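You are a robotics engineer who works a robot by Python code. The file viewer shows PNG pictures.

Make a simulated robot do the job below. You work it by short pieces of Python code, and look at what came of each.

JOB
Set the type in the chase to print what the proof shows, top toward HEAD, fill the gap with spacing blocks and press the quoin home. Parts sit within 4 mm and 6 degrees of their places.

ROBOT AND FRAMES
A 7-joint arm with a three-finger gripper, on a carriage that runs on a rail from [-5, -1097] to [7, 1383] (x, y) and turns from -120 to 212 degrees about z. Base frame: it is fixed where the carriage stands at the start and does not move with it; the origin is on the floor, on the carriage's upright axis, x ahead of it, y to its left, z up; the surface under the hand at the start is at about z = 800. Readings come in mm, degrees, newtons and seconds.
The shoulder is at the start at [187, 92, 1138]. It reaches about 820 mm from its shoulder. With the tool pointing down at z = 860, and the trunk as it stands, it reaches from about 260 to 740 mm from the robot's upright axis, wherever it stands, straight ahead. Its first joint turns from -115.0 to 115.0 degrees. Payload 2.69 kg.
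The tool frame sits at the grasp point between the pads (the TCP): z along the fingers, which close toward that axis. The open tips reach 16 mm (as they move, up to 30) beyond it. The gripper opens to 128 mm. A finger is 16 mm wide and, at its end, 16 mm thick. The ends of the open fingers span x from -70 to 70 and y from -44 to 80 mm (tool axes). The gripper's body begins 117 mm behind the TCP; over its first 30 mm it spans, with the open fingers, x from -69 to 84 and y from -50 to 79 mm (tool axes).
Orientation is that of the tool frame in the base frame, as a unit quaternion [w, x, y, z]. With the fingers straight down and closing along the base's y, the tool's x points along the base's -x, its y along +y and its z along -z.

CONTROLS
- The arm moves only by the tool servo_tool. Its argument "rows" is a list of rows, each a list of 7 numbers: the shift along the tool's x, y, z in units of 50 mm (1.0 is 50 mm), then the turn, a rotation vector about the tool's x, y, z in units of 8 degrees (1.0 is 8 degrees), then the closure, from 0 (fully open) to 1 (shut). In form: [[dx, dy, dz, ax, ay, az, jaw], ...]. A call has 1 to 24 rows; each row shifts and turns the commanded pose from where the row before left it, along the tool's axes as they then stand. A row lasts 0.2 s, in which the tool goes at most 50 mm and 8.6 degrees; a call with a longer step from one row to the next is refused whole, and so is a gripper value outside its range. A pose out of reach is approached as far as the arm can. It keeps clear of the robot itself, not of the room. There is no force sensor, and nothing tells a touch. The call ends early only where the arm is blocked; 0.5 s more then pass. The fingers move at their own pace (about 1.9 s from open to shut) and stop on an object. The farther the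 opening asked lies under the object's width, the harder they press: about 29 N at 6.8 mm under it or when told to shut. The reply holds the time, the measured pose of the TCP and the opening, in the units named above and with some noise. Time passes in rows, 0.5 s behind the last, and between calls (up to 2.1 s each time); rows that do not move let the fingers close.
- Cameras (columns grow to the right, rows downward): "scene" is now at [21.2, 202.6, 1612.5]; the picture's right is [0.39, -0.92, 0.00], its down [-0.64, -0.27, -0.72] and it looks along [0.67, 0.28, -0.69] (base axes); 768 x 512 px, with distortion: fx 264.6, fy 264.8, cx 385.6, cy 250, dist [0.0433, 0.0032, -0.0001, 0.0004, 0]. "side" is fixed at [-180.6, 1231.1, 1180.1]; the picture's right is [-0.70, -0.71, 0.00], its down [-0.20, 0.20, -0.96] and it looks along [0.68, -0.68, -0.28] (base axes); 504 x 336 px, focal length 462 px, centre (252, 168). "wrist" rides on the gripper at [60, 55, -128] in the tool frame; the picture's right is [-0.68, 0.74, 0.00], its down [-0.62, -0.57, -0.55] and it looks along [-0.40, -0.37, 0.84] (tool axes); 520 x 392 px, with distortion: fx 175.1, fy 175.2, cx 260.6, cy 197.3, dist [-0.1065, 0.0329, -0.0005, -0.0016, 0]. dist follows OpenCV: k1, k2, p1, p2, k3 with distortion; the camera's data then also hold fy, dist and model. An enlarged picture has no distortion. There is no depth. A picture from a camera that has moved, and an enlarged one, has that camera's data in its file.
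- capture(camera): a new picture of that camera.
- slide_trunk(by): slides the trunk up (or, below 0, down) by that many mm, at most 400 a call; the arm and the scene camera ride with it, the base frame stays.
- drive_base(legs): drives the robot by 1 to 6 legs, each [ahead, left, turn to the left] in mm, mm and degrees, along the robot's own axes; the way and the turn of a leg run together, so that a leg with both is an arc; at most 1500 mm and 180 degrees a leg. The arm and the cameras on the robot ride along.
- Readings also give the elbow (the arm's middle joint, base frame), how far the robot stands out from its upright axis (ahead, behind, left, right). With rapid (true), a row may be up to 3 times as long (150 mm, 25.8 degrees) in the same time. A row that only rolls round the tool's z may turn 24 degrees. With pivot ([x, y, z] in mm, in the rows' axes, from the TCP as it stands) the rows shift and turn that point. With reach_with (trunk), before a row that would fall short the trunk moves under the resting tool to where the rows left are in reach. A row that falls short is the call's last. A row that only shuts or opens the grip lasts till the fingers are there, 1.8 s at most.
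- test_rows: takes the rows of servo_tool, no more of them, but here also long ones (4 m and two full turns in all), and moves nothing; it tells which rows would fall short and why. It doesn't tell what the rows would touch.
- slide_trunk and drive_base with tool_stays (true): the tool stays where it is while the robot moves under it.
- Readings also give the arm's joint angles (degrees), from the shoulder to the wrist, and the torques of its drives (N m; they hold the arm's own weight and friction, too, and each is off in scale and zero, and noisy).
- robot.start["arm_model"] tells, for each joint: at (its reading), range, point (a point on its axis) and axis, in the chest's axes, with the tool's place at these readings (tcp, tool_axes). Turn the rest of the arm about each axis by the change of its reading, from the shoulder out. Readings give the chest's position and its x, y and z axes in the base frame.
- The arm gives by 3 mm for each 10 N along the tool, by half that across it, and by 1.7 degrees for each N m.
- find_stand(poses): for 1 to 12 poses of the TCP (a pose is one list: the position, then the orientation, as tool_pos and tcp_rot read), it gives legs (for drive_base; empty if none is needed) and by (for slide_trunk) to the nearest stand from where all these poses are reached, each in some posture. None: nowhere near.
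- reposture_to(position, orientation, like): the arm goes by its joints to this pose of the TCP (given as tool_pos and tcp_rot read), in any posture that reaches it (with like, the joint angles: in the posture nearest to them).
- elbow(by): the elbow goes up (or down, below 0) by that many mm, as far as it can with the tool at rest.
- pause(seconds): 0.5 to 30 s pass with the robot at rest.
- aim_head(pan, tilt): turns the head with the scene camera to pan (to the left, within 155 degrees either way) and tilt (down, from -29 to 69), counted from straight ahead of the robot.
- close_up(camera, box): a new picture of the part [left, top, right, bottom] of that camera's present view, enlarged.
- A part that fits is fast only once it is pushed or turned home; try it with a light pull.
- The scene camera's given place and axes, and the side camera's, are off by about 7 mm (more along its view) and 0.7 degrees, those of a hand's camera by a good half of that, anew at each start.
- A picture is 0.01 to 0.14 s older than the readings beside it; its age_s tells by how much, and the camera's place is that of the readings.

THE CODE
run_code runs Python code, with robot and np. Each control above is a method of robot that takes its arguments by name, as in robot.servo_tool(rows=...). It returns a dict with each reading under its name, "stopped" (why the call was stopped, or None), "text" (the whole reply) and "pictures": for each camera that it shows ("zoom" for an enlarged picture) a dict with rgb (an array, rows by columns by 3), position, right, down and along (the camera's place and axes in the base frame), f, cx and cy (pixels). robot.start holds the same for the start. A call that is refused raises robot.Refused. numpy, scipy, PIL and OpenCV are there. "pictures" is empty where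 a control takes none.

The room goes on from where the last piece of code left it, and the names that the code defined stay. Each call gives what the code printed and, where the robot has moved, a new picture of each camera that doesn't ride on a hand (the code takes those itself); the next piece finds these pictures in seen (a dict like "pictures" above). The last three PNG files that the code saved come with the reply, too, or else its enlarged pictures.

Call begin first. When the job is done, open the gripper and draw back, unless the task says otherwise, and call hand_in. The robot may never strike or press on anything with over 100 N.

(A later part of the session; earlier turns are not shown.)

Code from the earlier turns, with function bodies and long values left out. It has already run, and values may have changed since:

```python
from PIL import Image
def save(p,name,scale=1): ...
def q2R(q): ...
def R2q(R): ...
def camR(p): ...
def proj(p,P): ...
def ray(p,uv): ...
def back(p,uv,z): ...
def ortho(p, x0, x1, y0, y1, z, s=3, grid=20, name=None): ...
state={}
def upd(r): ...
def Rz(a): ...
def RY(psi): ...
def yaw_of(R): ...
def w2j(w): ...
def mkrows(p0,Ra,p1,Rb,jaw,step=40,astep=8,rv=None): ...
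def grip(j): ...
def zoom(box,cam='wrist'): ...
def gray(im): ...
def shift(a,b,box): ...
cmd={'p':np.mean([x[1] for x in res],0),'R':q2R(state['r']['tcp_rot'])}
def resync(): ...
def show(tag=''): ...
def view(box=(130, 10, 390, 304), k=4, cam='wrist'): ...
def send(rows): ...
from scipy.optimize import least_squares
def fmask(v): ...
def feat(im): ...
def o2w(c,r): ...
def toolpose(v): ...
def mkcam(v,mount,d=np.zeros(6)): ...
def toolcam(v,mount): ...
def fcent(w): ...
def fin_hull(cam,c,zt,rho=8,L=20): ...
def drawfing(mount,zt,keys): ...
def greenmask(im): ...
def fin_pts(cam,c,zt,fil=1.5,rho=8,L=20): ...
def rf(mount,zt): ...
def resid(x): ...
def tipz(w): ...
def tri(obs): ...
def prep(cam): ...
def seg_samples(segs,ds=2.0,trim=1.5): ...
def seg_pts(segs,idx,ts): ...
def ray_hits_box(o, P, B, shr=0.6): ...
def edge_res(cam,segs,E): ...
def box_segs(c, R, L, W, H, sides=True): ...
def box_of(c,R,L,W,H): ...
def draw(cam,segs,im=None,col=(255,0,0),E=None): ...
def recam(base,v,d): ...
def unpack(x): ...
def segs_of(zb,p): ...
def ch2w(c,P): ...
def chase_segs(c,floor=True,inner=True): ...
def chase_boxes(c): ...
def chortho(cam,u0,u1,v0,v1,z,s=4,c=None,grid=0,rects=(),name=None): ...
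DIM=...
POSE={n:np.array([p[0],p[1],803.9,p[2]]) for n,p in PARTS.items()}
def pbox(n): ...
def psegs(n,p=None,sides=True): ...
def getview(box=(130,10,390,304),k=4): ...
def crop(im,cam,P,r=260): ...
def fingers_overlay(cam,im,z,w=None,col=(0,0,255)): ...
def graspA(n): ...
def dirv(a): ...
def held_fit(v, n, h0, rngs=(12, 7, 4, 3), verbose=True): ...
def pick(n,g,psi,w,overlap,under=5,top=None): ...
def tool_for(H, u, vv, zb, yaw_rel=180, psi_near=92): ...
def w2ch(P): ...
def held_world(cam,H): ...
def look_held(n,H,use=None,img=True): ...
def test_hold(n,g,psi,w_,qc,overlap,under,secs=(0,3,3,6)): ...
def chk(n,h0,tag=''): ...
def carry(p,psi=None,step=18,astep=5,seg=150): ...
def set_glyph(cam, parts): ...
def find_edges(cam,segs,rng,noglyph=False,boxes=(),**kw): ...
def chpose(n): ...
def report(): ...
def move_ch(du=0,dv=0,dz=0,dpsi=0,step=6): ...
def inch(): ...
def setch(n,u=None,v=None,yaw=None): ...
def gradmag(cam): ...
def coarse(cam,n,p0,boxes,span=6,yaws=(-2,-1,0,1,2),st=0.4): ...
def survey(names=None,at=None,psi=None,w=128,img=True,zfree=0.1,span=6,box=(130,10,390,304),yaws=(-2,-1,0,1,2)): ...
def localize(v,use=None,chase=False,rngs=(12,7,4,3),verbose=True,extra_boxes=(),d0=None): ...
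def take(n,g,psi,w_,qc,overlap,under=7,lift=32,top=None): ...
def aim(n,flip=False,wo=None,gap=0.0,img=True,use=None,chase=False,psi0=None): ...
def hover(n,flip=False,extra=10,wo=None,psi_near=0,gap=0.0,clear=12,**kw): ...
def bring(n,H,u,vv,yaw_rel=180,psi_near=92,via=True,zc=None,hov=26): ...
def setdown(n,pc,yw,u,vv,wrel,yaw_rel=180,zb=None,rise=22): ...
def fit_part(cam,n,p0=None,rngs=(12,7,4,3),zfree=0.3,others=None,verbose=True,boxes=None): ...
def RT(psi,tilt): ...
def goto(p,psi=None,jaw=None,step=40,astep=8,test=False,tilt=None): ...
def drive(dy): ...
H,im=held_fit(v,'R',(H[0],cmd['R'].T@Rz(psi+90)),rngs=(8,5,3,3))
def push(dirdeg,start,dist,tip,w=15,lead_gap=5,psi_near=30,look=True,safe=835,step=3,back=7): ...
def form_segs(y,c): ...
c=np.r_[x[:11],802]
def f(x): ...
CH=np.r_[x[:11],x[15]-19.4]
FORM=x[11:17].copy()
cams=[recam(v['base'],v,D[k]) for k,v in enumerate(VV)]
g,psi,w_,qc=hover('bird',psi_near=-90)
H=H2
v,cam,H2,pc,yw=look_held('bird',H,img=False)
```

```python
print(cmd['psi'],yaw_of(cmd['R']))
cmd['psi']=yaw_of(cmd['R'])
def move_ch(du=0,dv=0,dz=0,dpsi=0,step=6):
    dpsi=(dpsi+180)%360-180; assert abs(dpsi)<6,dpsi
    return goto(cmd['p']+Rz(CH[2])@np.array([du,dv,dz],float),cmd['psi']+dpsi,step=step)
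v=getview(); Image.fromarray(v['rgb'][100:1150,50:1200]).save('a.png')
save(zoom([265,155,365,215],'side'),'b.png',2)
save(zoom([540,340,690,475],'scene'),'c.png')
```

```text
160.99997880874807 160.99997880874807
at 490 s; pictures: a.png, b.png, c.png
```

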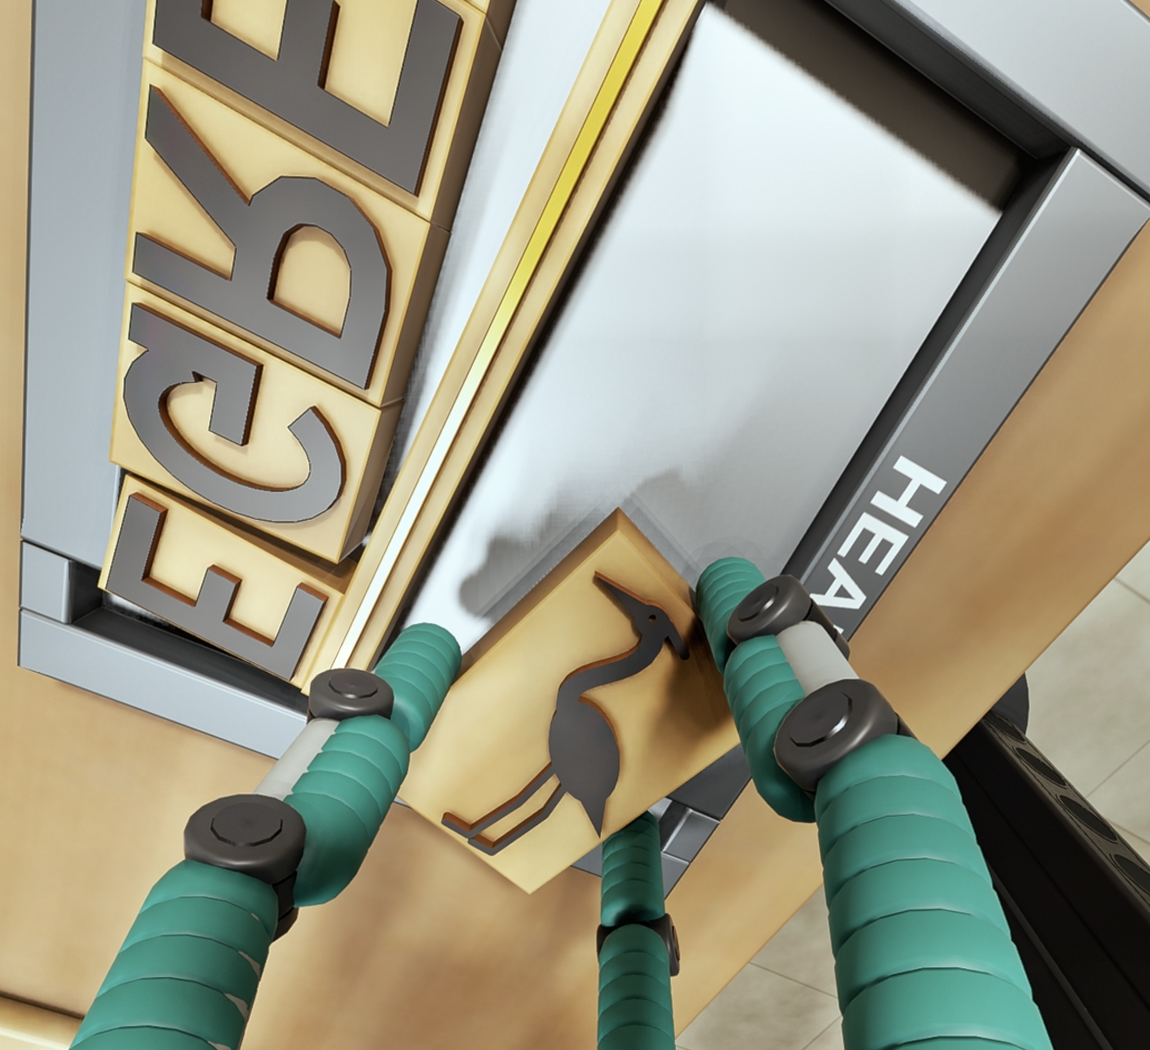

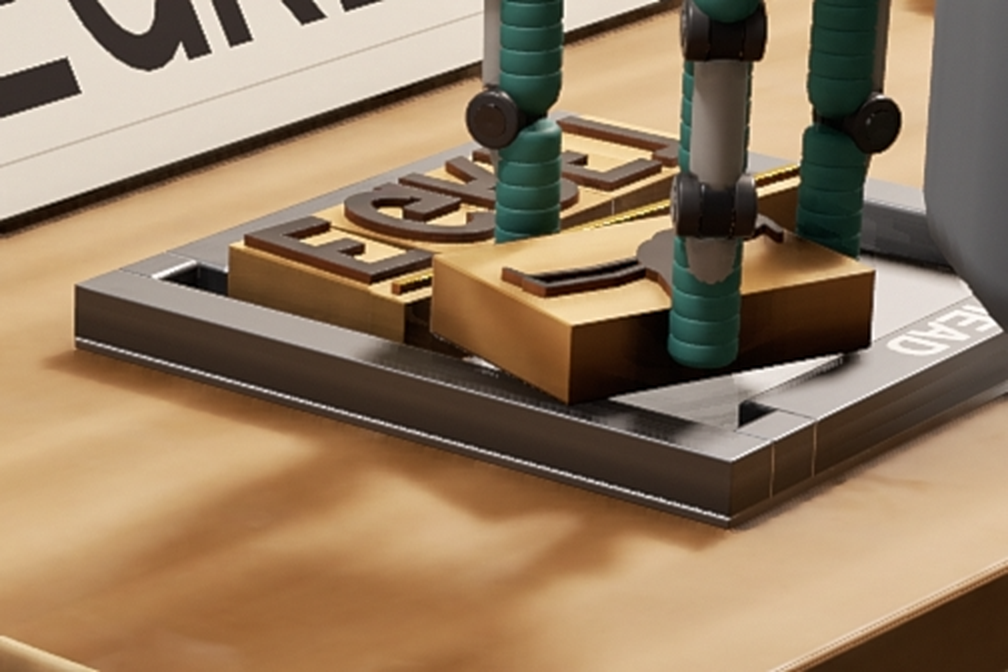

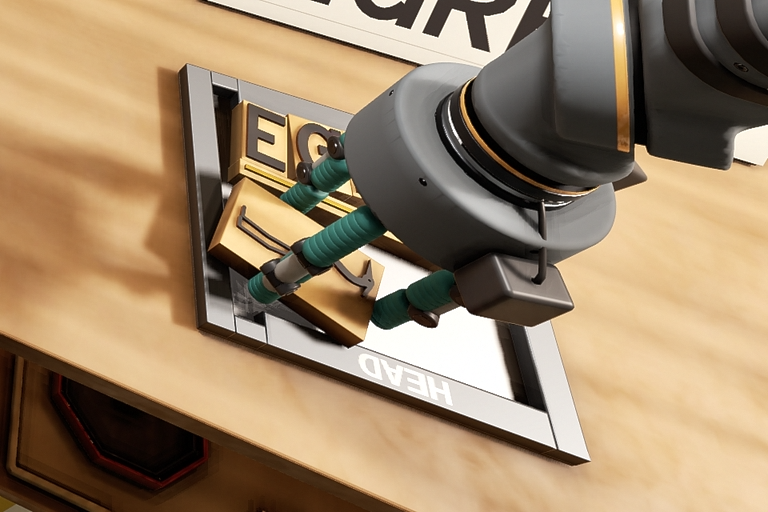

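```python
goto(cmd['p']+[0,0,22],step=4)
carry(cmd['p']+[10,0,0],92.6)
v=getview(box=(190,110,330,250)); H,im=held_fit(v,'bird',H,rngs=(10,5,3,3)); Image.fromarray(im).save('b.png')
carry([490,490,cmd['p'][2]]); show()
v=getview(); cam=localize(v,use=[],chase=True); c,R=held_world(cam,H); print(c)
goto(cmd['p']+[0,0,808-c[2]],step=6); goto(cmd['p']+[0,0,-7],step=2); grip(w2j(w_+10)); state['held']=None
POSE['bird']=np.r_[c[0],c[1],800,np.degrees(np.arctan2(R[1,0],R[0,0]))]; print(POSE['bird'])
goto(cmd['p']+[0,0,30],step=5)
goto(ch2w(CH,(80,90,900)),45,jaw=0)
v=getview(); cam=localize(v,use=[],chase=True); chortho(cam,-25,175,-20,200,821.2,s=5,grid=10,name='a.png');
```

```text
STOPPED None cmd [435.5 338.1 878.3] meas [435.3 339.4 870.6]
t: 491.1
tool_pos: [435.3, 339.4, 870.6]
tcp_rot: [0.003, 0.986, -0.166, 0.002]
gripper_width: 67.6
joint angles: [75.0, -68.6, 42.4, 117.8, -7.0, 22.7, -171.6]
joint torques: [-0.11, -0.16, -19.88, -2.81, -0.01, 0.06, -0.05]
elbow: [324.2, 353.8, 1361.2]
out of reach, approached as far as the arm can: row 5 (row 5: joint 7 at its end (1 is at the shoulder); short by 4.0 mm and 0.0 degrees)
joints allow a turn about the tool's z of: [350.0, 0.0]
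trunk travel left (down, up): [-783.0, 207.0]
robot x, y, heading: [0.3, 528.7, 0.1]
stands out: [494.0, 218.0, 1065.0, 1837.0]
chest position: [3.1, 529.3, 1171.3]
chest axes: [[1.0, 0.0032, 0.0], [-0.0032, 1.0, 0.0], [0.0, 0.0, 1.0]]
head pan, tilt: [22.6, 43.9]
Traceback (most recent call last):
  File "code66", line 2, in <module>
    goto(cmd['p']+[0,0,22],step=4)
    ~~~~^^^^^^^^^^^^^^^^^^^^^^^^^^
  File "code43", line 17, in goto
    r=send(rows); cmd['psi']=psi; cmd['tilt']=t1
  File "code14", line 12, in send
    raise RuntimeError('move ended early')
RuntimeError: move ended early
at 491 s; pictures: scene, side
```

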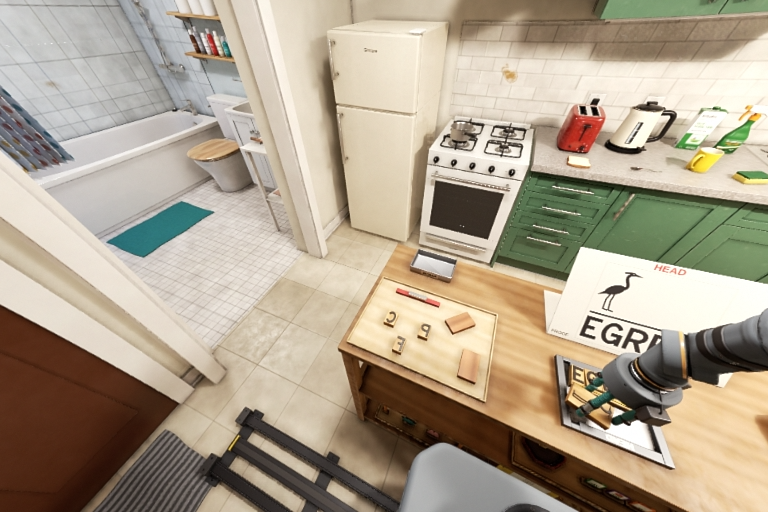

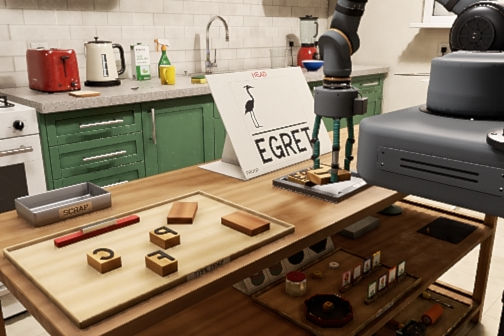

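```python
goto(cmd['p']+[0,0,4],cmd['psi']-6,step=2,astep=3); goto(cmd['p']+[0,0,6],step=3)
carry(cmd['p']+[10,0,0],92.6)
v=getview(box=(190,110,330,250)); H,im=held_fit(v,'bird',H,rngs=(10,5,3,3)); Image.fromarray(im).save('b.png')
carry([490,490,cmd['p'][2]]); show()
v=getview(); cam=localize(v,use=[],chase=True); c,R=held_world(cam,H); print(c)
assert abs(c[2]-(cmd['p'][2]-38))<5
goto(cmd['p']+[0,0,808-c[2]],step=6); goto(cmd['p']+[0,0,-7],step=2); grip(w2j(w_+10)); state['held']=None
POSE['bird']=np.r_[c[0],c[1],800,np.degrees(np.arctan2(R[1,0],R[0,0]))]; print(POSE['bird'])
goto(cmd['p']+[0,0,30],step=5); goto(cmd['p']+[0,0,25],step=15)
goto(ch2w(CH,(80,90,900)),45,jaw=0)
v=getview(); cam=localize(v,use=[],chase=True); chortho(cam,-25,175,-20,200,821.2,s=5,grid=10,name='a.png');
```

```text
held bird dx [-0.01 -0.    0.02  0.01 -0.05 -0.05] c [ 0.34 -9.29 37.99] n 322 inl 0.99
 p [488.6 489.6 880.8] err [-1.4 -0.4  0.2] yaw 92.4 tilt 0.1 w 67.6 J [55.5, -70.2, 40.3, 113.4, -7.6, 30.5, -85.6]
loc d [-0.47  0.38 -0.21  0.04  0.08  0.07] n 220 inl 0.99 tcp [ 95.18 286.92 880.15] vs cmd [-2.11  0.42 -0.45] yaw 92.56
[497.11 490.57 842.13]
[ 497.11  490.57  800.   -177.03]
loc d [ 0.2  -0.29 -1.06  0.08  0.08  0.11] n 550 inl 0.97 tcp [ 76.88  90.3  900.1 ] vs cmd [-3.13  0.14  0.1 ] yaw 45.21
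at 507 s; pictures: scene, side, b.png, a.png
```

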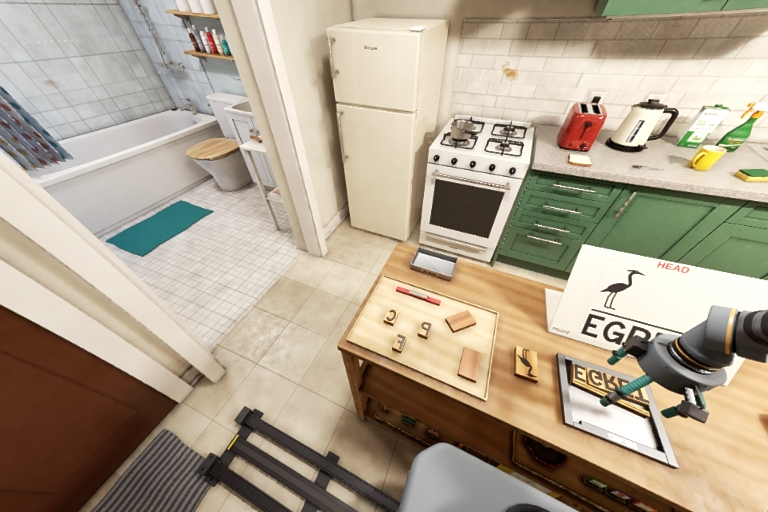

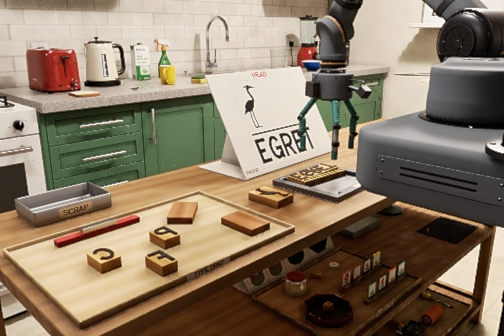

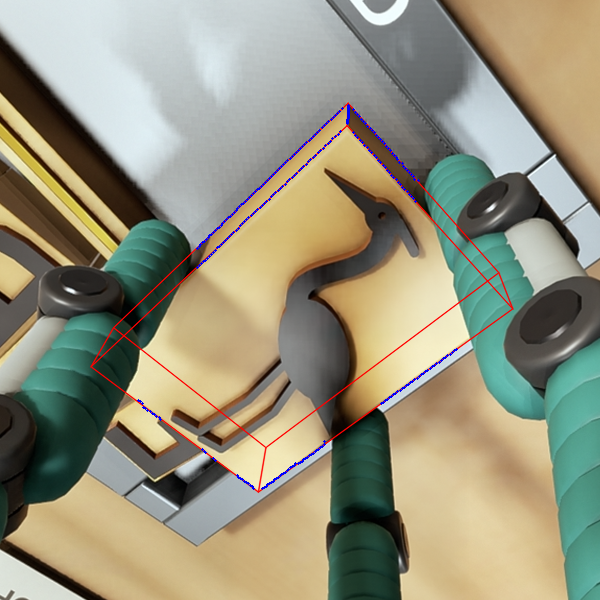

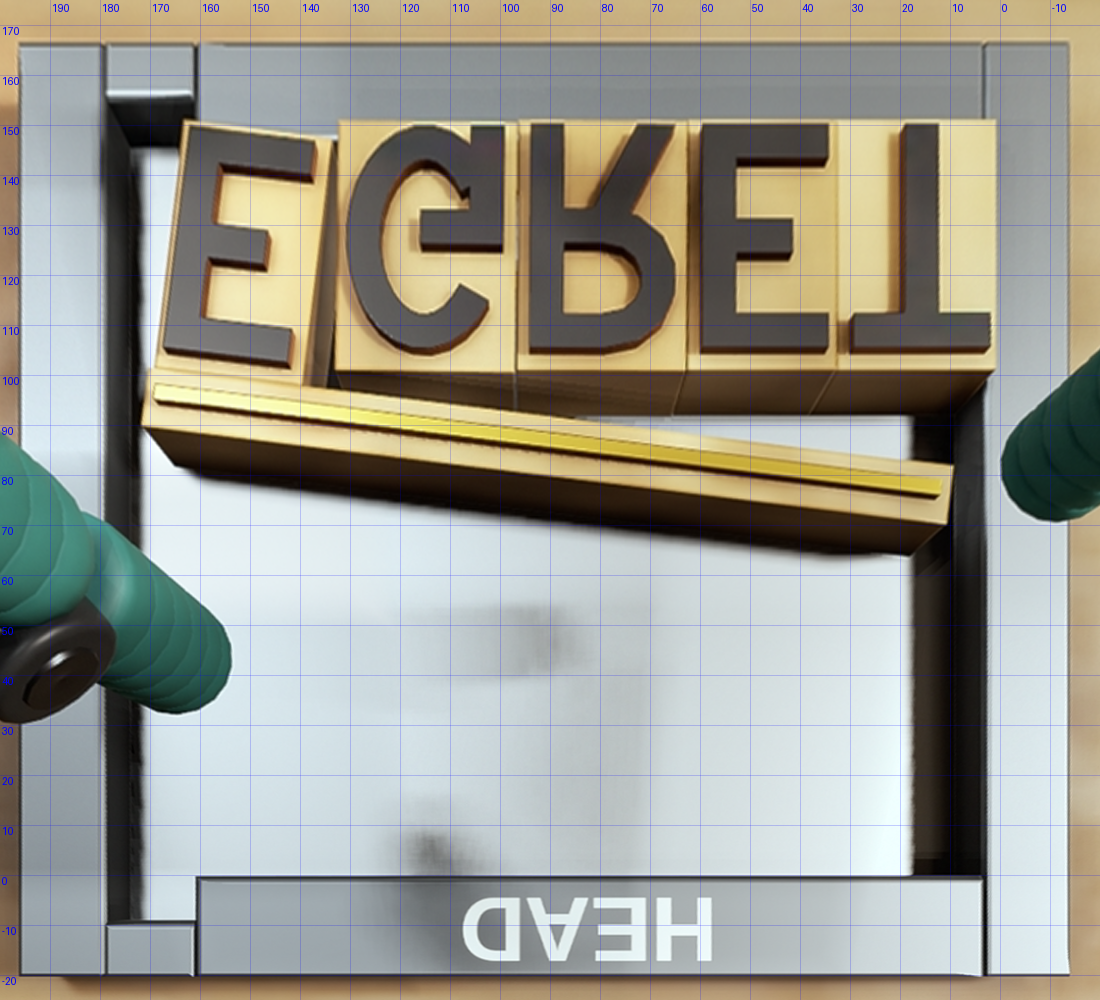

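```python
POSE['E2']=np.r_[ch2w(CH,[124.4,151.3,CH[11]]),CH[2]+173]; POSE['rule']=np.r_[ch2w(CH,[85.8,90.5,CH[11]]),CH[2]+263]
for n in('E2','rule'): POSE[n],E=fit_part(cam,n,zfree=0.05,rngs=(5,3,3)); 
report()
push(-90,(125,168.2),168.2-162.4,817.3,psi_near=2,step=2)
POSE['E2']=np.r_[ch2w(CH,[125,147.8,CH[11]]),CH[2]+180]
cam=survey(at=(80,100,900),psi=45,names=['E2','rule'],yaws=(-3,-2,-1,0,1,2,3),span=3)
```

```text
E2 fit [523.28 356.56 801.85 176.01] n 167 inl 0.95
rule fit [488.31 293.64 801.9  265.98] n 377 inl 0.98
   rule u 85.66 v 90.37 z 801.90 yaw 263.09
   E1 u 126.07 v 47.64 z 801.84 yaw 180.00
   T u 126.07 v 16.64 z 801.84 yaw 180.00
   E2 u 123.76 v 151.44 z 801.85 yaw 173.12
   G u 126.07 v 114.64 z 801.84 yaw 180.00
   R u 126.07 v 79.64 z 801.84 yaw 180.00
tool off [-1.69 -2.02 -1.15] dpsi 0.20 psi 2.9
pushed, read [124.84 180.36 846.2 ] want [125.   178.15   0.  ] [0.16, -0.12, -21.31, -2.92, 0.02, -0.1, -0.04]
loc d [ 0.29  1.3  -0.38  0.09  0.01  0.21] n 554 inl 0.96 tcp [ 77.58 100.26 899.07] vs cmd [-2.43  0.13 -0.93] yaw 45.04
   E2 u 124.40 v 149.23 z 801.87 yaw 175.34 n 155
   rule u 85.59 v 90.28 z 802.05 yaw 263.02 n 368
at 519 s; pictures: scene, side, a.png
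```

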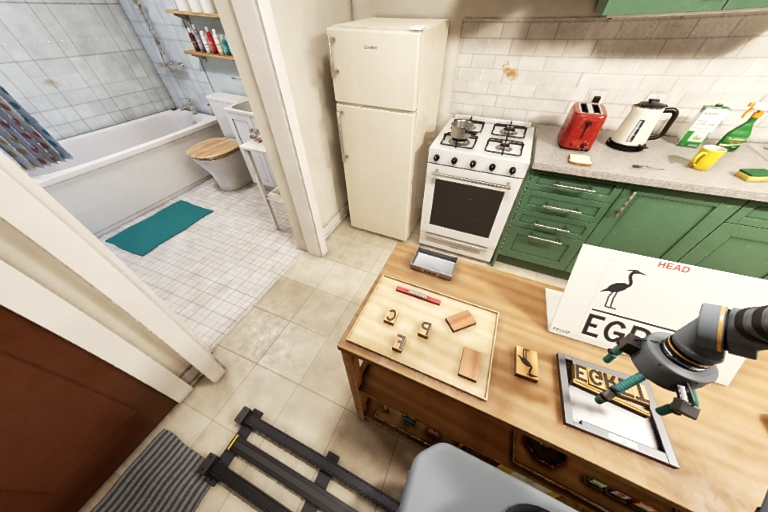

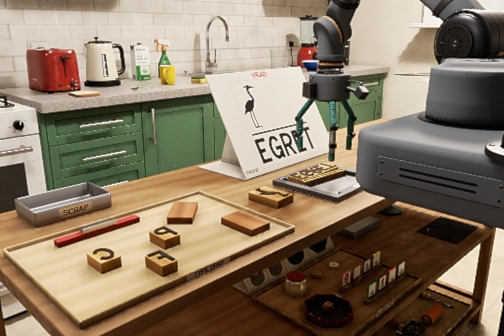

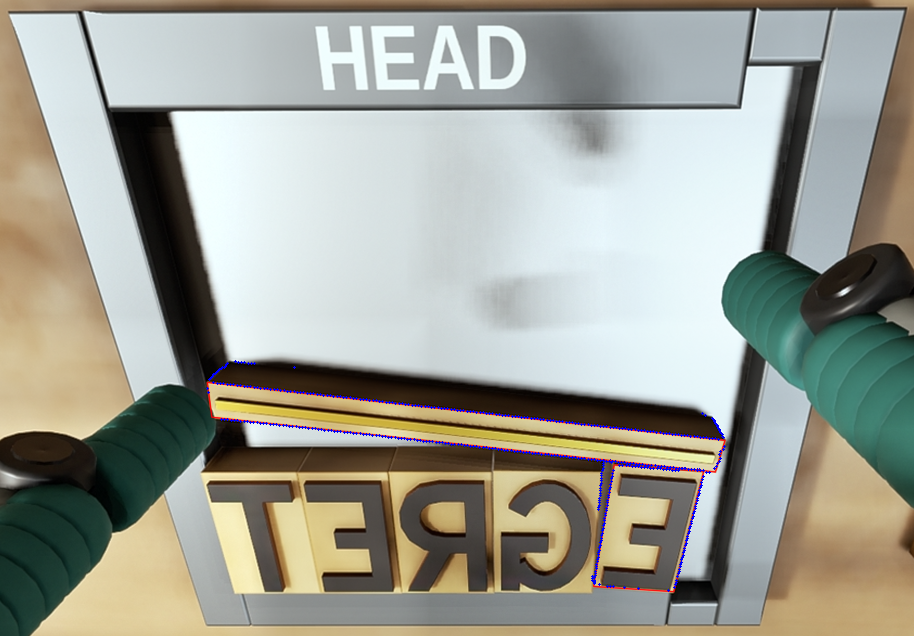

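```python
push(0,(73.4,62),88.6-73.4,805.3,w=30,lead_gap=5,psi_near=92,step=2)
POSE['rule']=np.r_[ch2w(CH,[94,90.5,CH[11]]),CH[2]+269.5]; setch('E2',u=125.5,v=148.5,yaw=178)
cam=survey(at=(80,100,900),psi=45,names=['E2','rule'],yaws=(-2,-1,0,1,2),span=3)
```

```text
tool off [-2.01  0.51 -2.59] dpsi 0.06 psi 92.9
pushed, read [ 69.53  60.6  837.1 ] want [69.1 62.   0. ] [-0.31, 0.09, -21.04, -3.37, 0.03, 0.1, -0.06]
loc d [-0.31 -0.13 -0.18 -0.06 -0.01  0.09] n 553 inl 0.98 tcp [ 78.09 100.31 899.84] vs cmd [-1.93  0.21 -0.16] yaw 45.01
   E2 u 125.87 v 148.52 z 801.86 yaw 179.01 n 142
   rule u 94.22 v 89.29 z 802.01 yaw 269.78 n 516
at 532 s; pictures: scene, side, a.png
```

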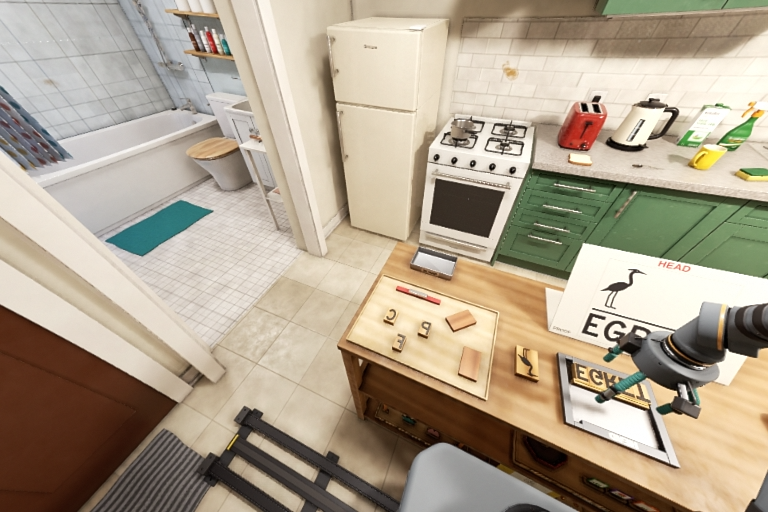

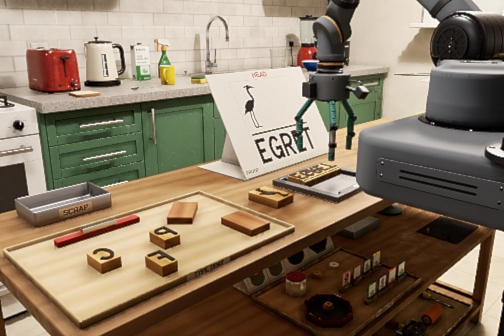

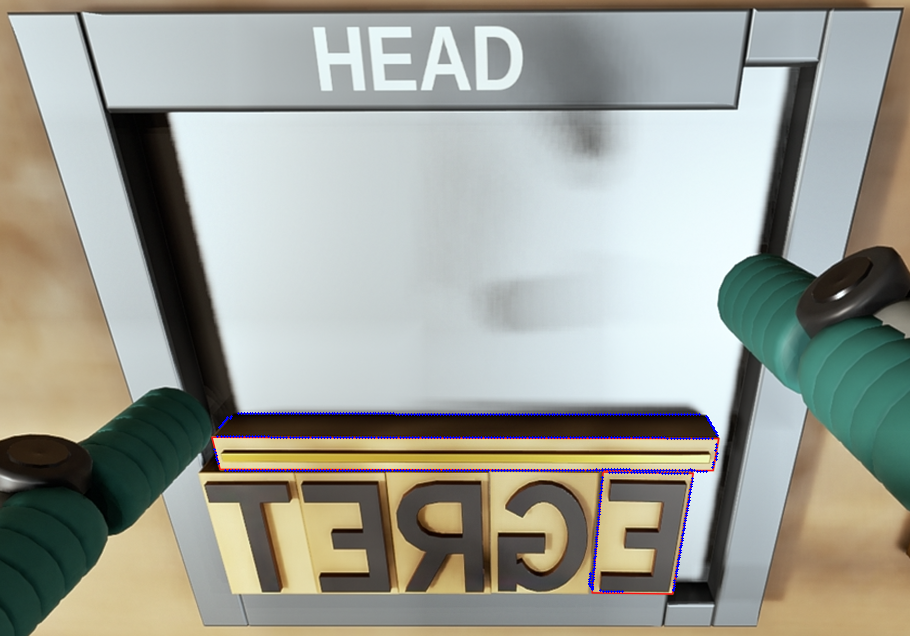

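```python
push(-90,(110.5,170.2),170.2-161.0,817.2,w=19.2,psi_near=2,step=1.5)
setch('rule',v=82,yaw=270); setch('E2',u=126,v=147.8,yaw=180)
cam=survey(at=(80,100,900),psi=45,names=['E2','rule'],yaws=(-2,-1,0,1,2),span=3,img=False)
q=chpose('rule'); push(0,(q[0]-5.7,85),90.2-(q[0]-5.7),805.3,w=45,lead_gap=4,psi_near=92,step=1.5)
setch('rule',u=94.8)
cam=survey(at=(80,100,900),psi=45,names=['E2','rule'],yaws=(-1,0,1),span=2)
```

```text
tool off [-1.92  0.31 -1.45] dpsi 0.14 psi 2.9
pushed, read [110.19 179.6  847.4 ] want [110.5 177.8   0. ] [0.99, 0.51, -20.43, -3.1, -0.28, -0.28, -0.09]
loc d [-0.16  0.08 -0.32 -0.03  0.04  0.23] n 551 inl 0.97 tcp [ 77.43  99.84 898.55] vs cmd [-2.56 -0.29 -1.45] yaw 45.30
   E2 u 125.81 v 147.41 z 801.83 yaw 179.71 n 135
   rule u 94.09 v 81.73 z 801.96 yaw 269.96 n 490
tool off [-1.94  0.64 -2.39] dpsi 0.10 psi 92.9
pushed, read [ 64.89  83.77 838.5 ] want [66.95 85.    0.  ] [-0.12, -0.08, -20.91, -2.94, -0.08, 0.1, 0.03]
loc d [ 0.07  0.07  0.38 -0.05  0.09  0.08] n 552 inl 0.98 tcp [ 76.79  99.71 899.26] vs cmd [-3.19 -0.45 -0.74] yaw 45.04
   E2 u 125.74 v 147.40 z 801.85 yaw 179.74 n 126
   rule u 94.11 v 81.72 z 801.95 yaw 269.94 n 493
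at 555 s; pictures: scene, side, a.png
```

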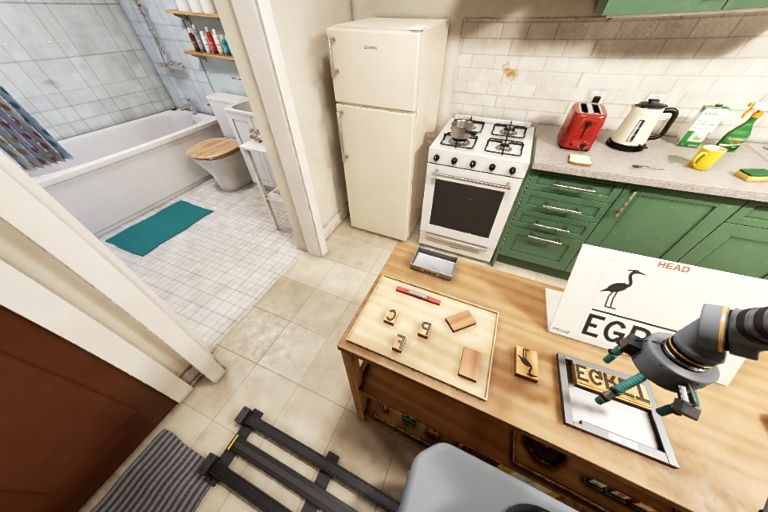

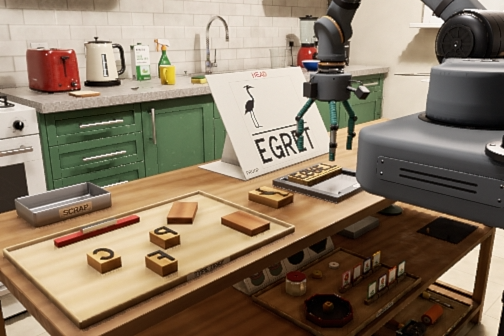

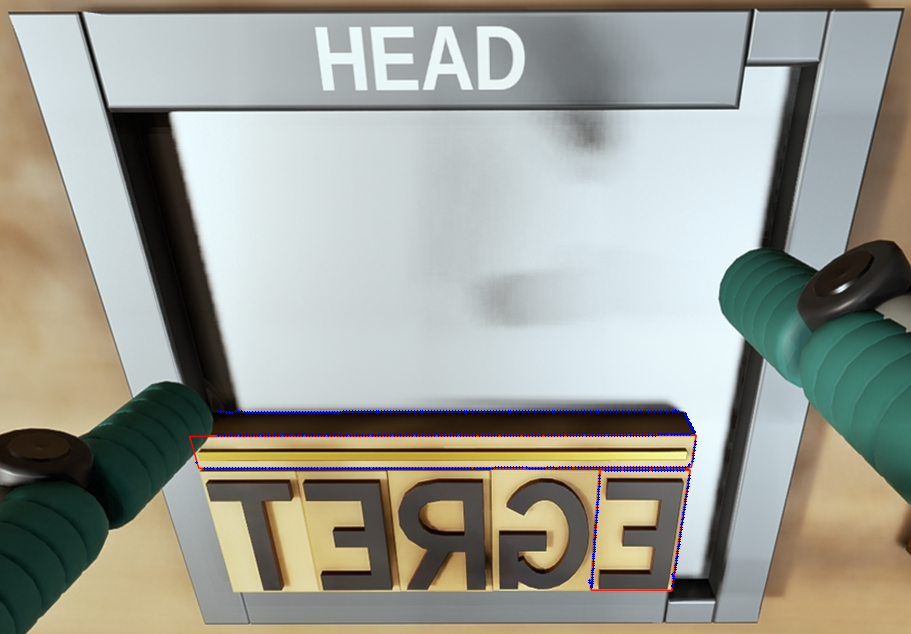

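```python
def form_meas(cam,y0=None):
    y=FORM.copy() if y0 is None else np.array(y0,float); bx=[pbox(n) for n in inch()]+chase_boxes(CH)
    for rng in (4,2.5):
        E=find_edges(cam,form_segs(y,CH),rng,noglyph=True,boxes=bx,ds=1); y0_=y.copy()
        y=least_squares(lambda y:np.r_[edge_res(cam,form_segs(y,CH),E),(y-y0_)*[.1,.1,.1,.1,100,.1]],y,loss='soft_l1').x
    return y
print(FORM); print(form_meas(cams[4]),form_meas(cam))
Image.fromarray(np.vstack([chortho(c_,80,110,-5,185,821.2,s=8,grid=10) for c_ in (cams[4],cam)])).save('a.png')
```

```text
[ 89.09 150.87   0.74 162.64 821.24 101.38]
[ 88.93 150.29   1.23 162.72 821.24 101.33] [ 88.26 150.07   1.75 162.3  821.24 100.97]
at 555 s; pictures: a.png
```

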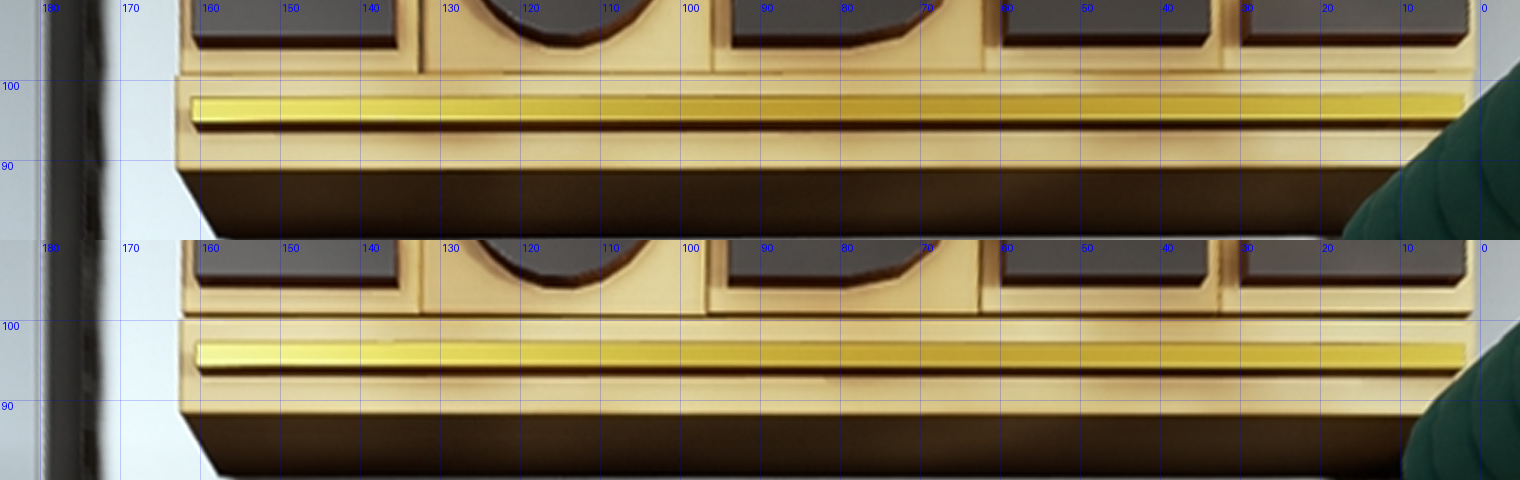

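```python
def true_tcp():
    v=getview(); cam=localize(v,use=inch(),chase=True,verbose=False); return w2ch(cam['tp']),cam
def press_side(dirdeg,face,tip,w=15,over=1.2,gap=4,psi_near=30):
    # push until the fingers would be 'over' mm past the point 'face', checked by camera
    d=dirv(dirdeg); lead=(w/2+8)/2+8; psi=CH[2]+dirdeg+90; psi=psi_near+((psi-psi_near+60)%120-60)
    e=np.array([face[0],face[1],tip+tipz(w)])-d*lead; s=e-d*gap
    goto(ch2w(CH,[s[0],s[1],max(cmd['p'][2],866)]),psi,jaw=w2j(w),step=30); goto(ch2w(CH,[s[0],s[1],830+tipz(w)]),step=15)
    t,cam=true_tcp(); dpsi=(psi-yaw_of(cam['tR'])+180)%360-180; assert np.abs(t[:2]-s[:2]).max()<5
    move_ch(s[0]-t[0],s[1]-t[1],0,dpsi,step=3); move_ch(0,0,s[2]-t[2],step=5)
    t,cam=true_tcp(); print('start',t,'want',s,state['r']['joint torques'])
    m=e+d*over-t; move_ch(*m,step=1)
    t,cam=true_tcp(); print('end',t,'contact at',e,state['r']['joint torques'])
    return d,t,e
def leave(d,back=6):
    move_ch(*(-d*3),step=0.5); move_ch(*(-d*(back-3)),step=2); move_ch(0,0,28,step=8)
d,t,e=press_side(0,(89.1,82),805.5,w=30,over=1.5,gap=5,psi_near=92)
```

```text
start [ 64.05  82.51 833.86] want [ 64.6  82.  835.1] [0.16, -0.41, -21.25, -2.51, -0.03, 0.05, 0.01]
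end [ 70.22  81.94 835.04] contact at [ 69.6  82.  835.1] [-1.08, -0.22, -22.84, -4.96, 0.11, -1.3, 0.02]
at 562 s; pictures: scene, side, 1641_zoom.png, 1642_zoom.png, 1643_zoom.png
```

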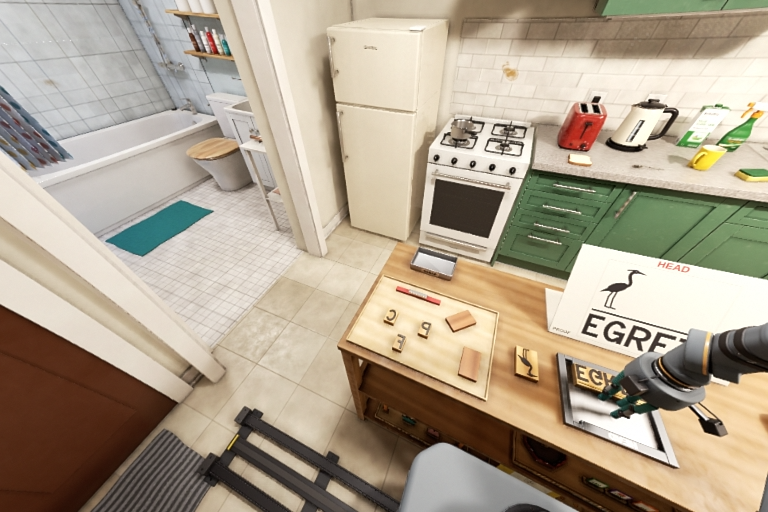

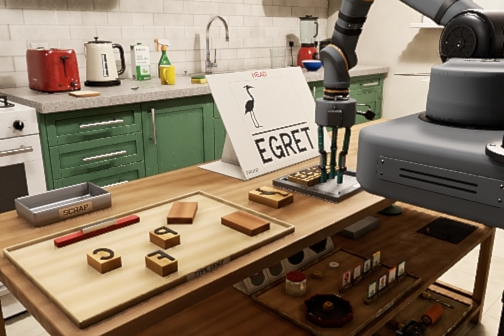

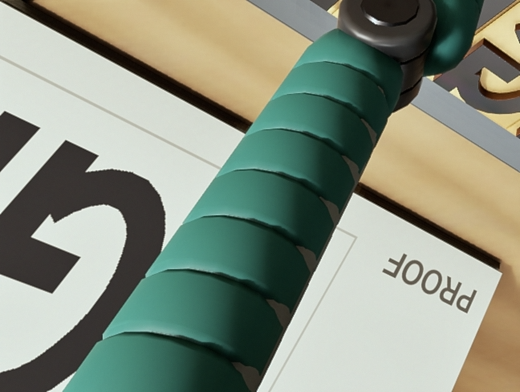

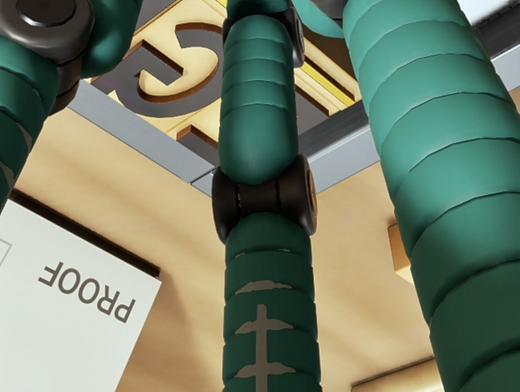

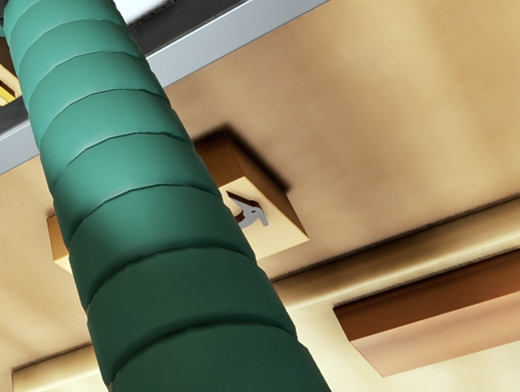

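```python
leave(d)
setch('rule',u=94.8)
cam=survey(at=(80,100,900),psi=45,names=['E2','rule'],yaws=(-1,0,1),span=2,img=False); print(form_meas(cam))
Image.fromarray(chortho(cam,80,110,-5,185,821.2,s=8,grid=10)).save('b.png')
POSE['bird'][3]=183
g,psi,w_,qc=hover('bird',psi_near=92,use=['bird'],chase=True,clear=14)
```

```text
loc d [-0.03  0.2   0.53 -0.03  0.13  0.14] n 552 inl 0.97 tcp [ 78.09  99.52 899.28] vs cmd [-1.89 -0.58 -0.72] yaw 45.08
   E2 u 125.31 v 147.34 z 801.85 yaw 180.11 n 126
   rule u 94.69 v 81.72 z 801.87 yaw 270.01 n 492
[ 88.91 150.07   0.81 162.24 821.24 101.35]
loc d [-0.36 -0.64  1.2   0.05  0.2  -0.06] n 388 inl 0.84 tcp [ 92.17 286.88 863.63] vs cmd [-2.96  0.14  1.47] yaw 92.95
bird fit [496.96 490.02 800.04 182.83] n 357 inl 0.91
corr [ 2.81 -0.67] dpsi -0.13 dz -1.47
at 571 s; pictures: scene, side, b.png, a.png
```

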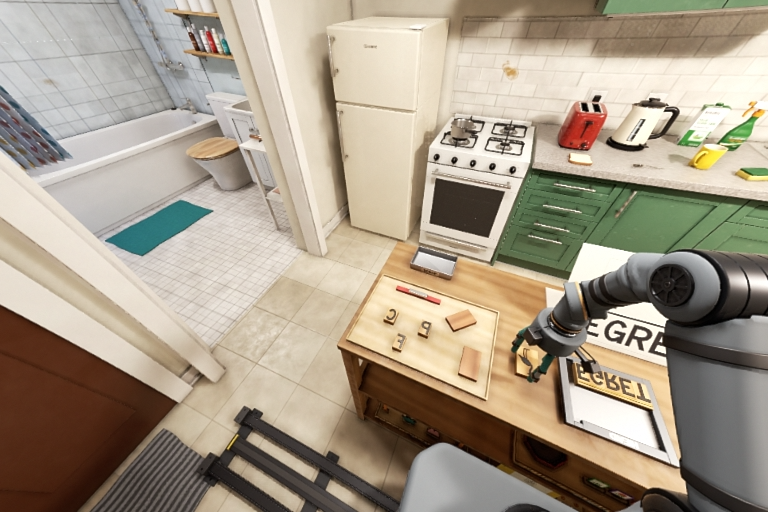

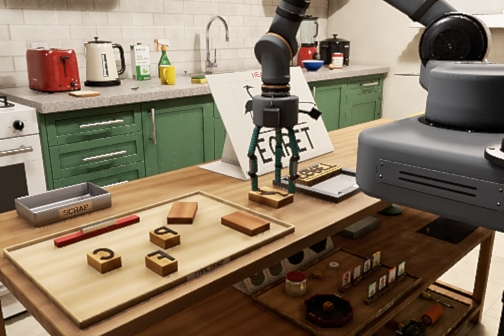

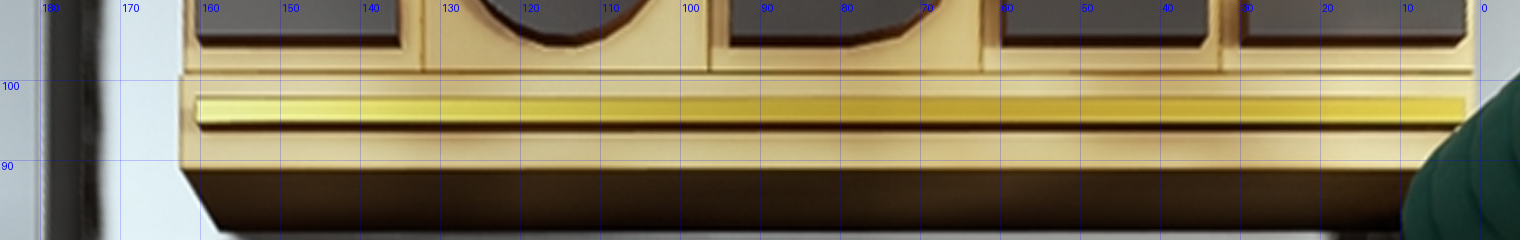

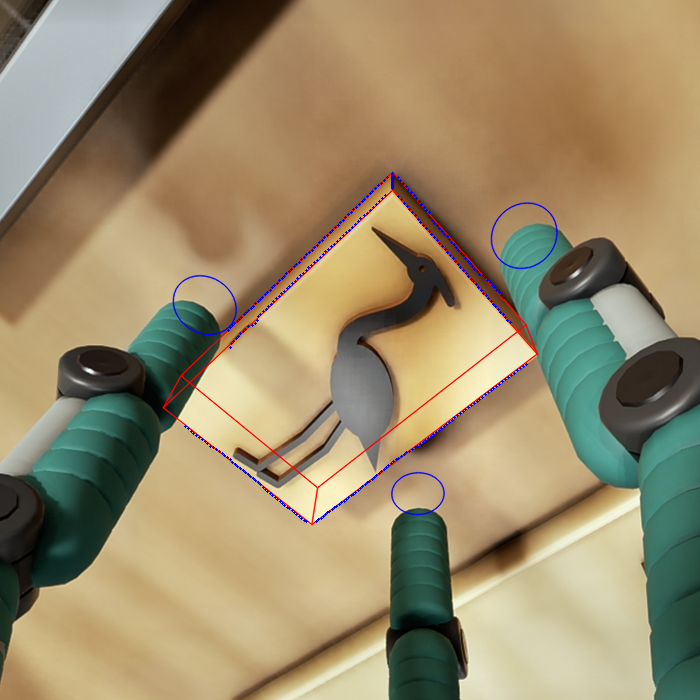

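```python
H=take('bird',g,psi,w_,qc,9.5,lift=36)
cmd['p']=cmd['p']+[-2.2,0,0]
v,cam,H2,pc,yw=bring('bird',H,42.3,135.5,hov=28,via=False)
H=H2
move_ch(42.3-pc[0],135.3-pc[1],0,180-yw,step=2); move_ch(0,0,818.6-pc[2],step=3)
v,cam,H2,pc,yw=look_held('bird',H); print(state['r']['joint torques'])
```

```text
gripped p [489.3 488.  838. ] err [-1.4 -1.4  0.8] yaw 93.1 tilt 0.4 w 67.4 J [55.2, -69.4, 47.2, 112.5, -5.3, 23.8, -85.3]
held bird dx [ 0.15 -0.2  -0.38  0.31 -0.64  0.22] c [ 0.15 -9.48 38.29] n 351 inl 1.00
w 67.4
 p [434.  334.7 867.3] err [ 0.7 -1.5 -0.8] yaw 92.9 tilt 0.3 w 67.4 J [69.8, -61.4, 39.2, 121.3, -6.3, 22.8, -106.5]
held bird dx [ 0.01  0.06 -0.57  0.13  0.05 -0.1 ] c [ 0.16 -9.42 37.72] n 256 inl 0.98
loc d [-0.42  0.06 -0.8   0.05 -0.    0.26] n 615 inl 0.92 tcp [ 32.64 135.25 866.51] vs cmd [-0.16 -0.38 -1.61] yaw 93.27
part in chase [ 41.93 135.14 828.76] yaw 180.26 tilt 0.62
held bird dx [ 0.28  0.7  -1.65 -0.69  0.04 -0.2 ] c [ 0.43 -8.72 36.08] n 277 inl 0.96
loc d [-0.24 -0.03 -0.49  0.09 -0.    0.24] n 610 inl 0.92 tcp [ 33.33 135.75 857.26] vs cmd [ 0.13 -0.02 -0.71] yaw 93.31
part in chase [ 41.93 135.37 821.16] yaw 180.50 tilt 0.70
[0.28, -0.17, -18.68, -2.59, 0.06, -0.09, 0.06]
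at 582 s; pictures: scene, side, b.png, a.png
```

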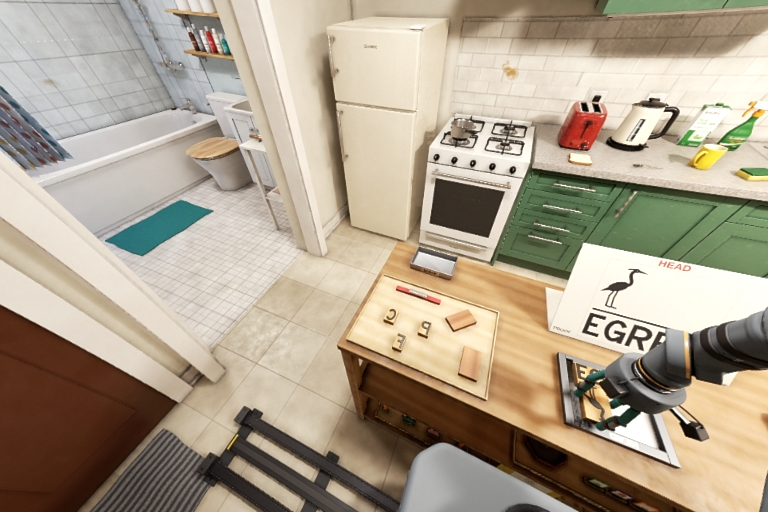

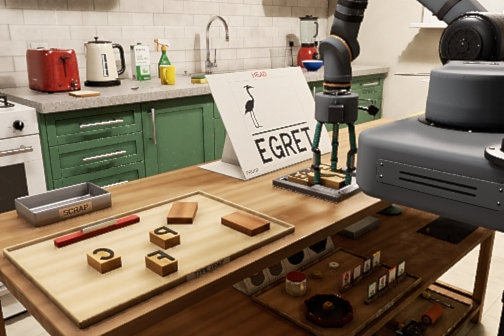

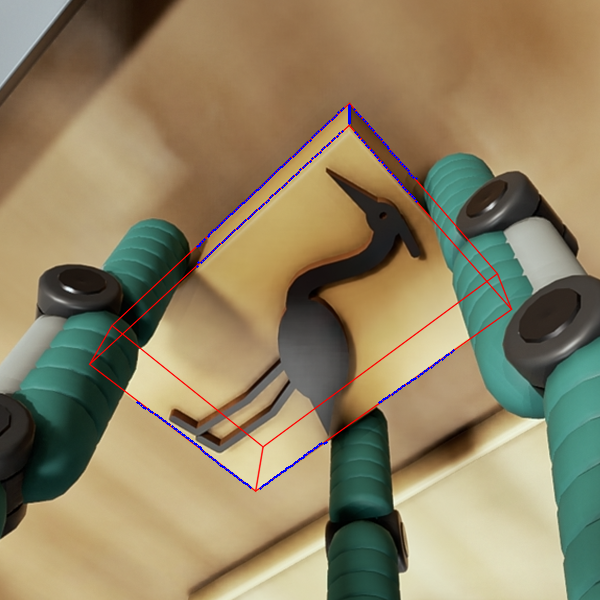

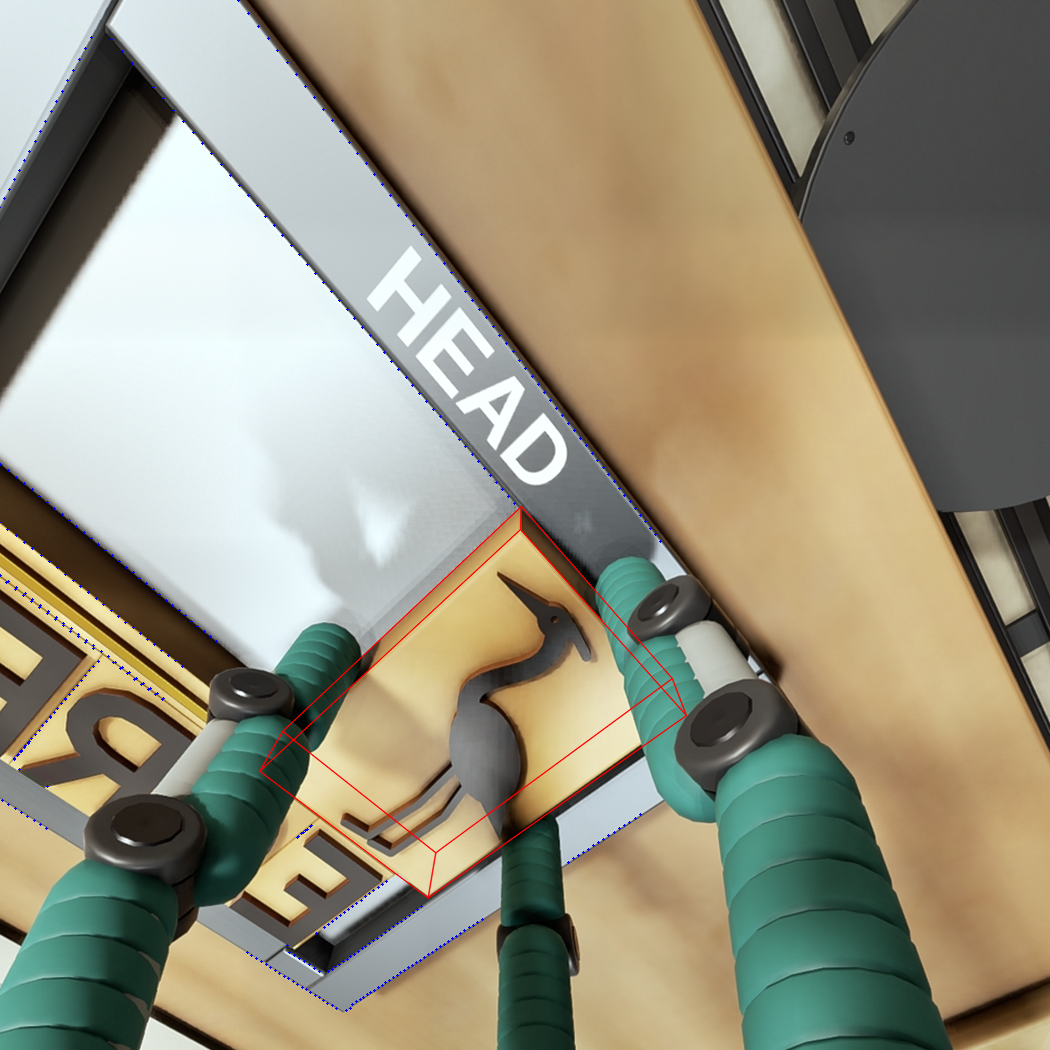

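```python
H=(np.array([0.15,-9.45,38.1]),H[1])
def held_pose(n,H,img=False):
    v=getview(); c,R=held_world(v['base'],H)
    cam=localize(v,use=inch(),chase=True,extra_boxes=[box_of(c,R,DIM[n][0]+3,DIM[n][1]+3,DIM[n][2]+3)],verbose=False)
    c,R=held_world(cam,H); yaw=(np.degrees(np.arctan2(R[1,0],R[0,0]))-CH[2])%360; pc=w2ch(c)
    print('part',pc,'yaw %.2f'%yaw,'tip z %.1f'%(cam['tp'][2]-tipz(state['w'])),'tq',state['r']['joint torques'],'w',state['w'])
    if img: Image.fromarray(crop(draw(cam,box_segs(c,R,*DIM[n])),cam,c,420)).save('a.png')
    return pc,yaw,cam
move_ch(2.9,0,-1,-0.25,step=1)
pc,yw,cam=held_pose('bird',H)
if pc[0]<44.9: move_ch(45.6-pc[0],0,0,step=0.5); pc,yw,cam=held_pose('bird',H)
move_ch(0,0,814.0-pc[2],step=1); pc,yw,cam=held_pose('bird',H,True)
```

```text
part [ 44.31 134.96 818.48] yaw 179.78 tip z 827.7 tq [-0.15, 0.06, -18.75, -2.48, -0.07, 0.05, 0.03] w 67.4
part [ 44.91 135.16 818.29] yaw 179.78 tip z 827.5 tq [-0.29, 0.36, -19.06, -2.93, -0.06, -0.13, 0.05] w 67.4
part [ 45.33 135.11 814.97] yaw 179.77 tip z 824.2 tq [-0.84, -0.2, -19.45, -3.68, 0.01, -0.59, 0.05] w 67.4
at 585 s; pictures: scene, side, a.png
```

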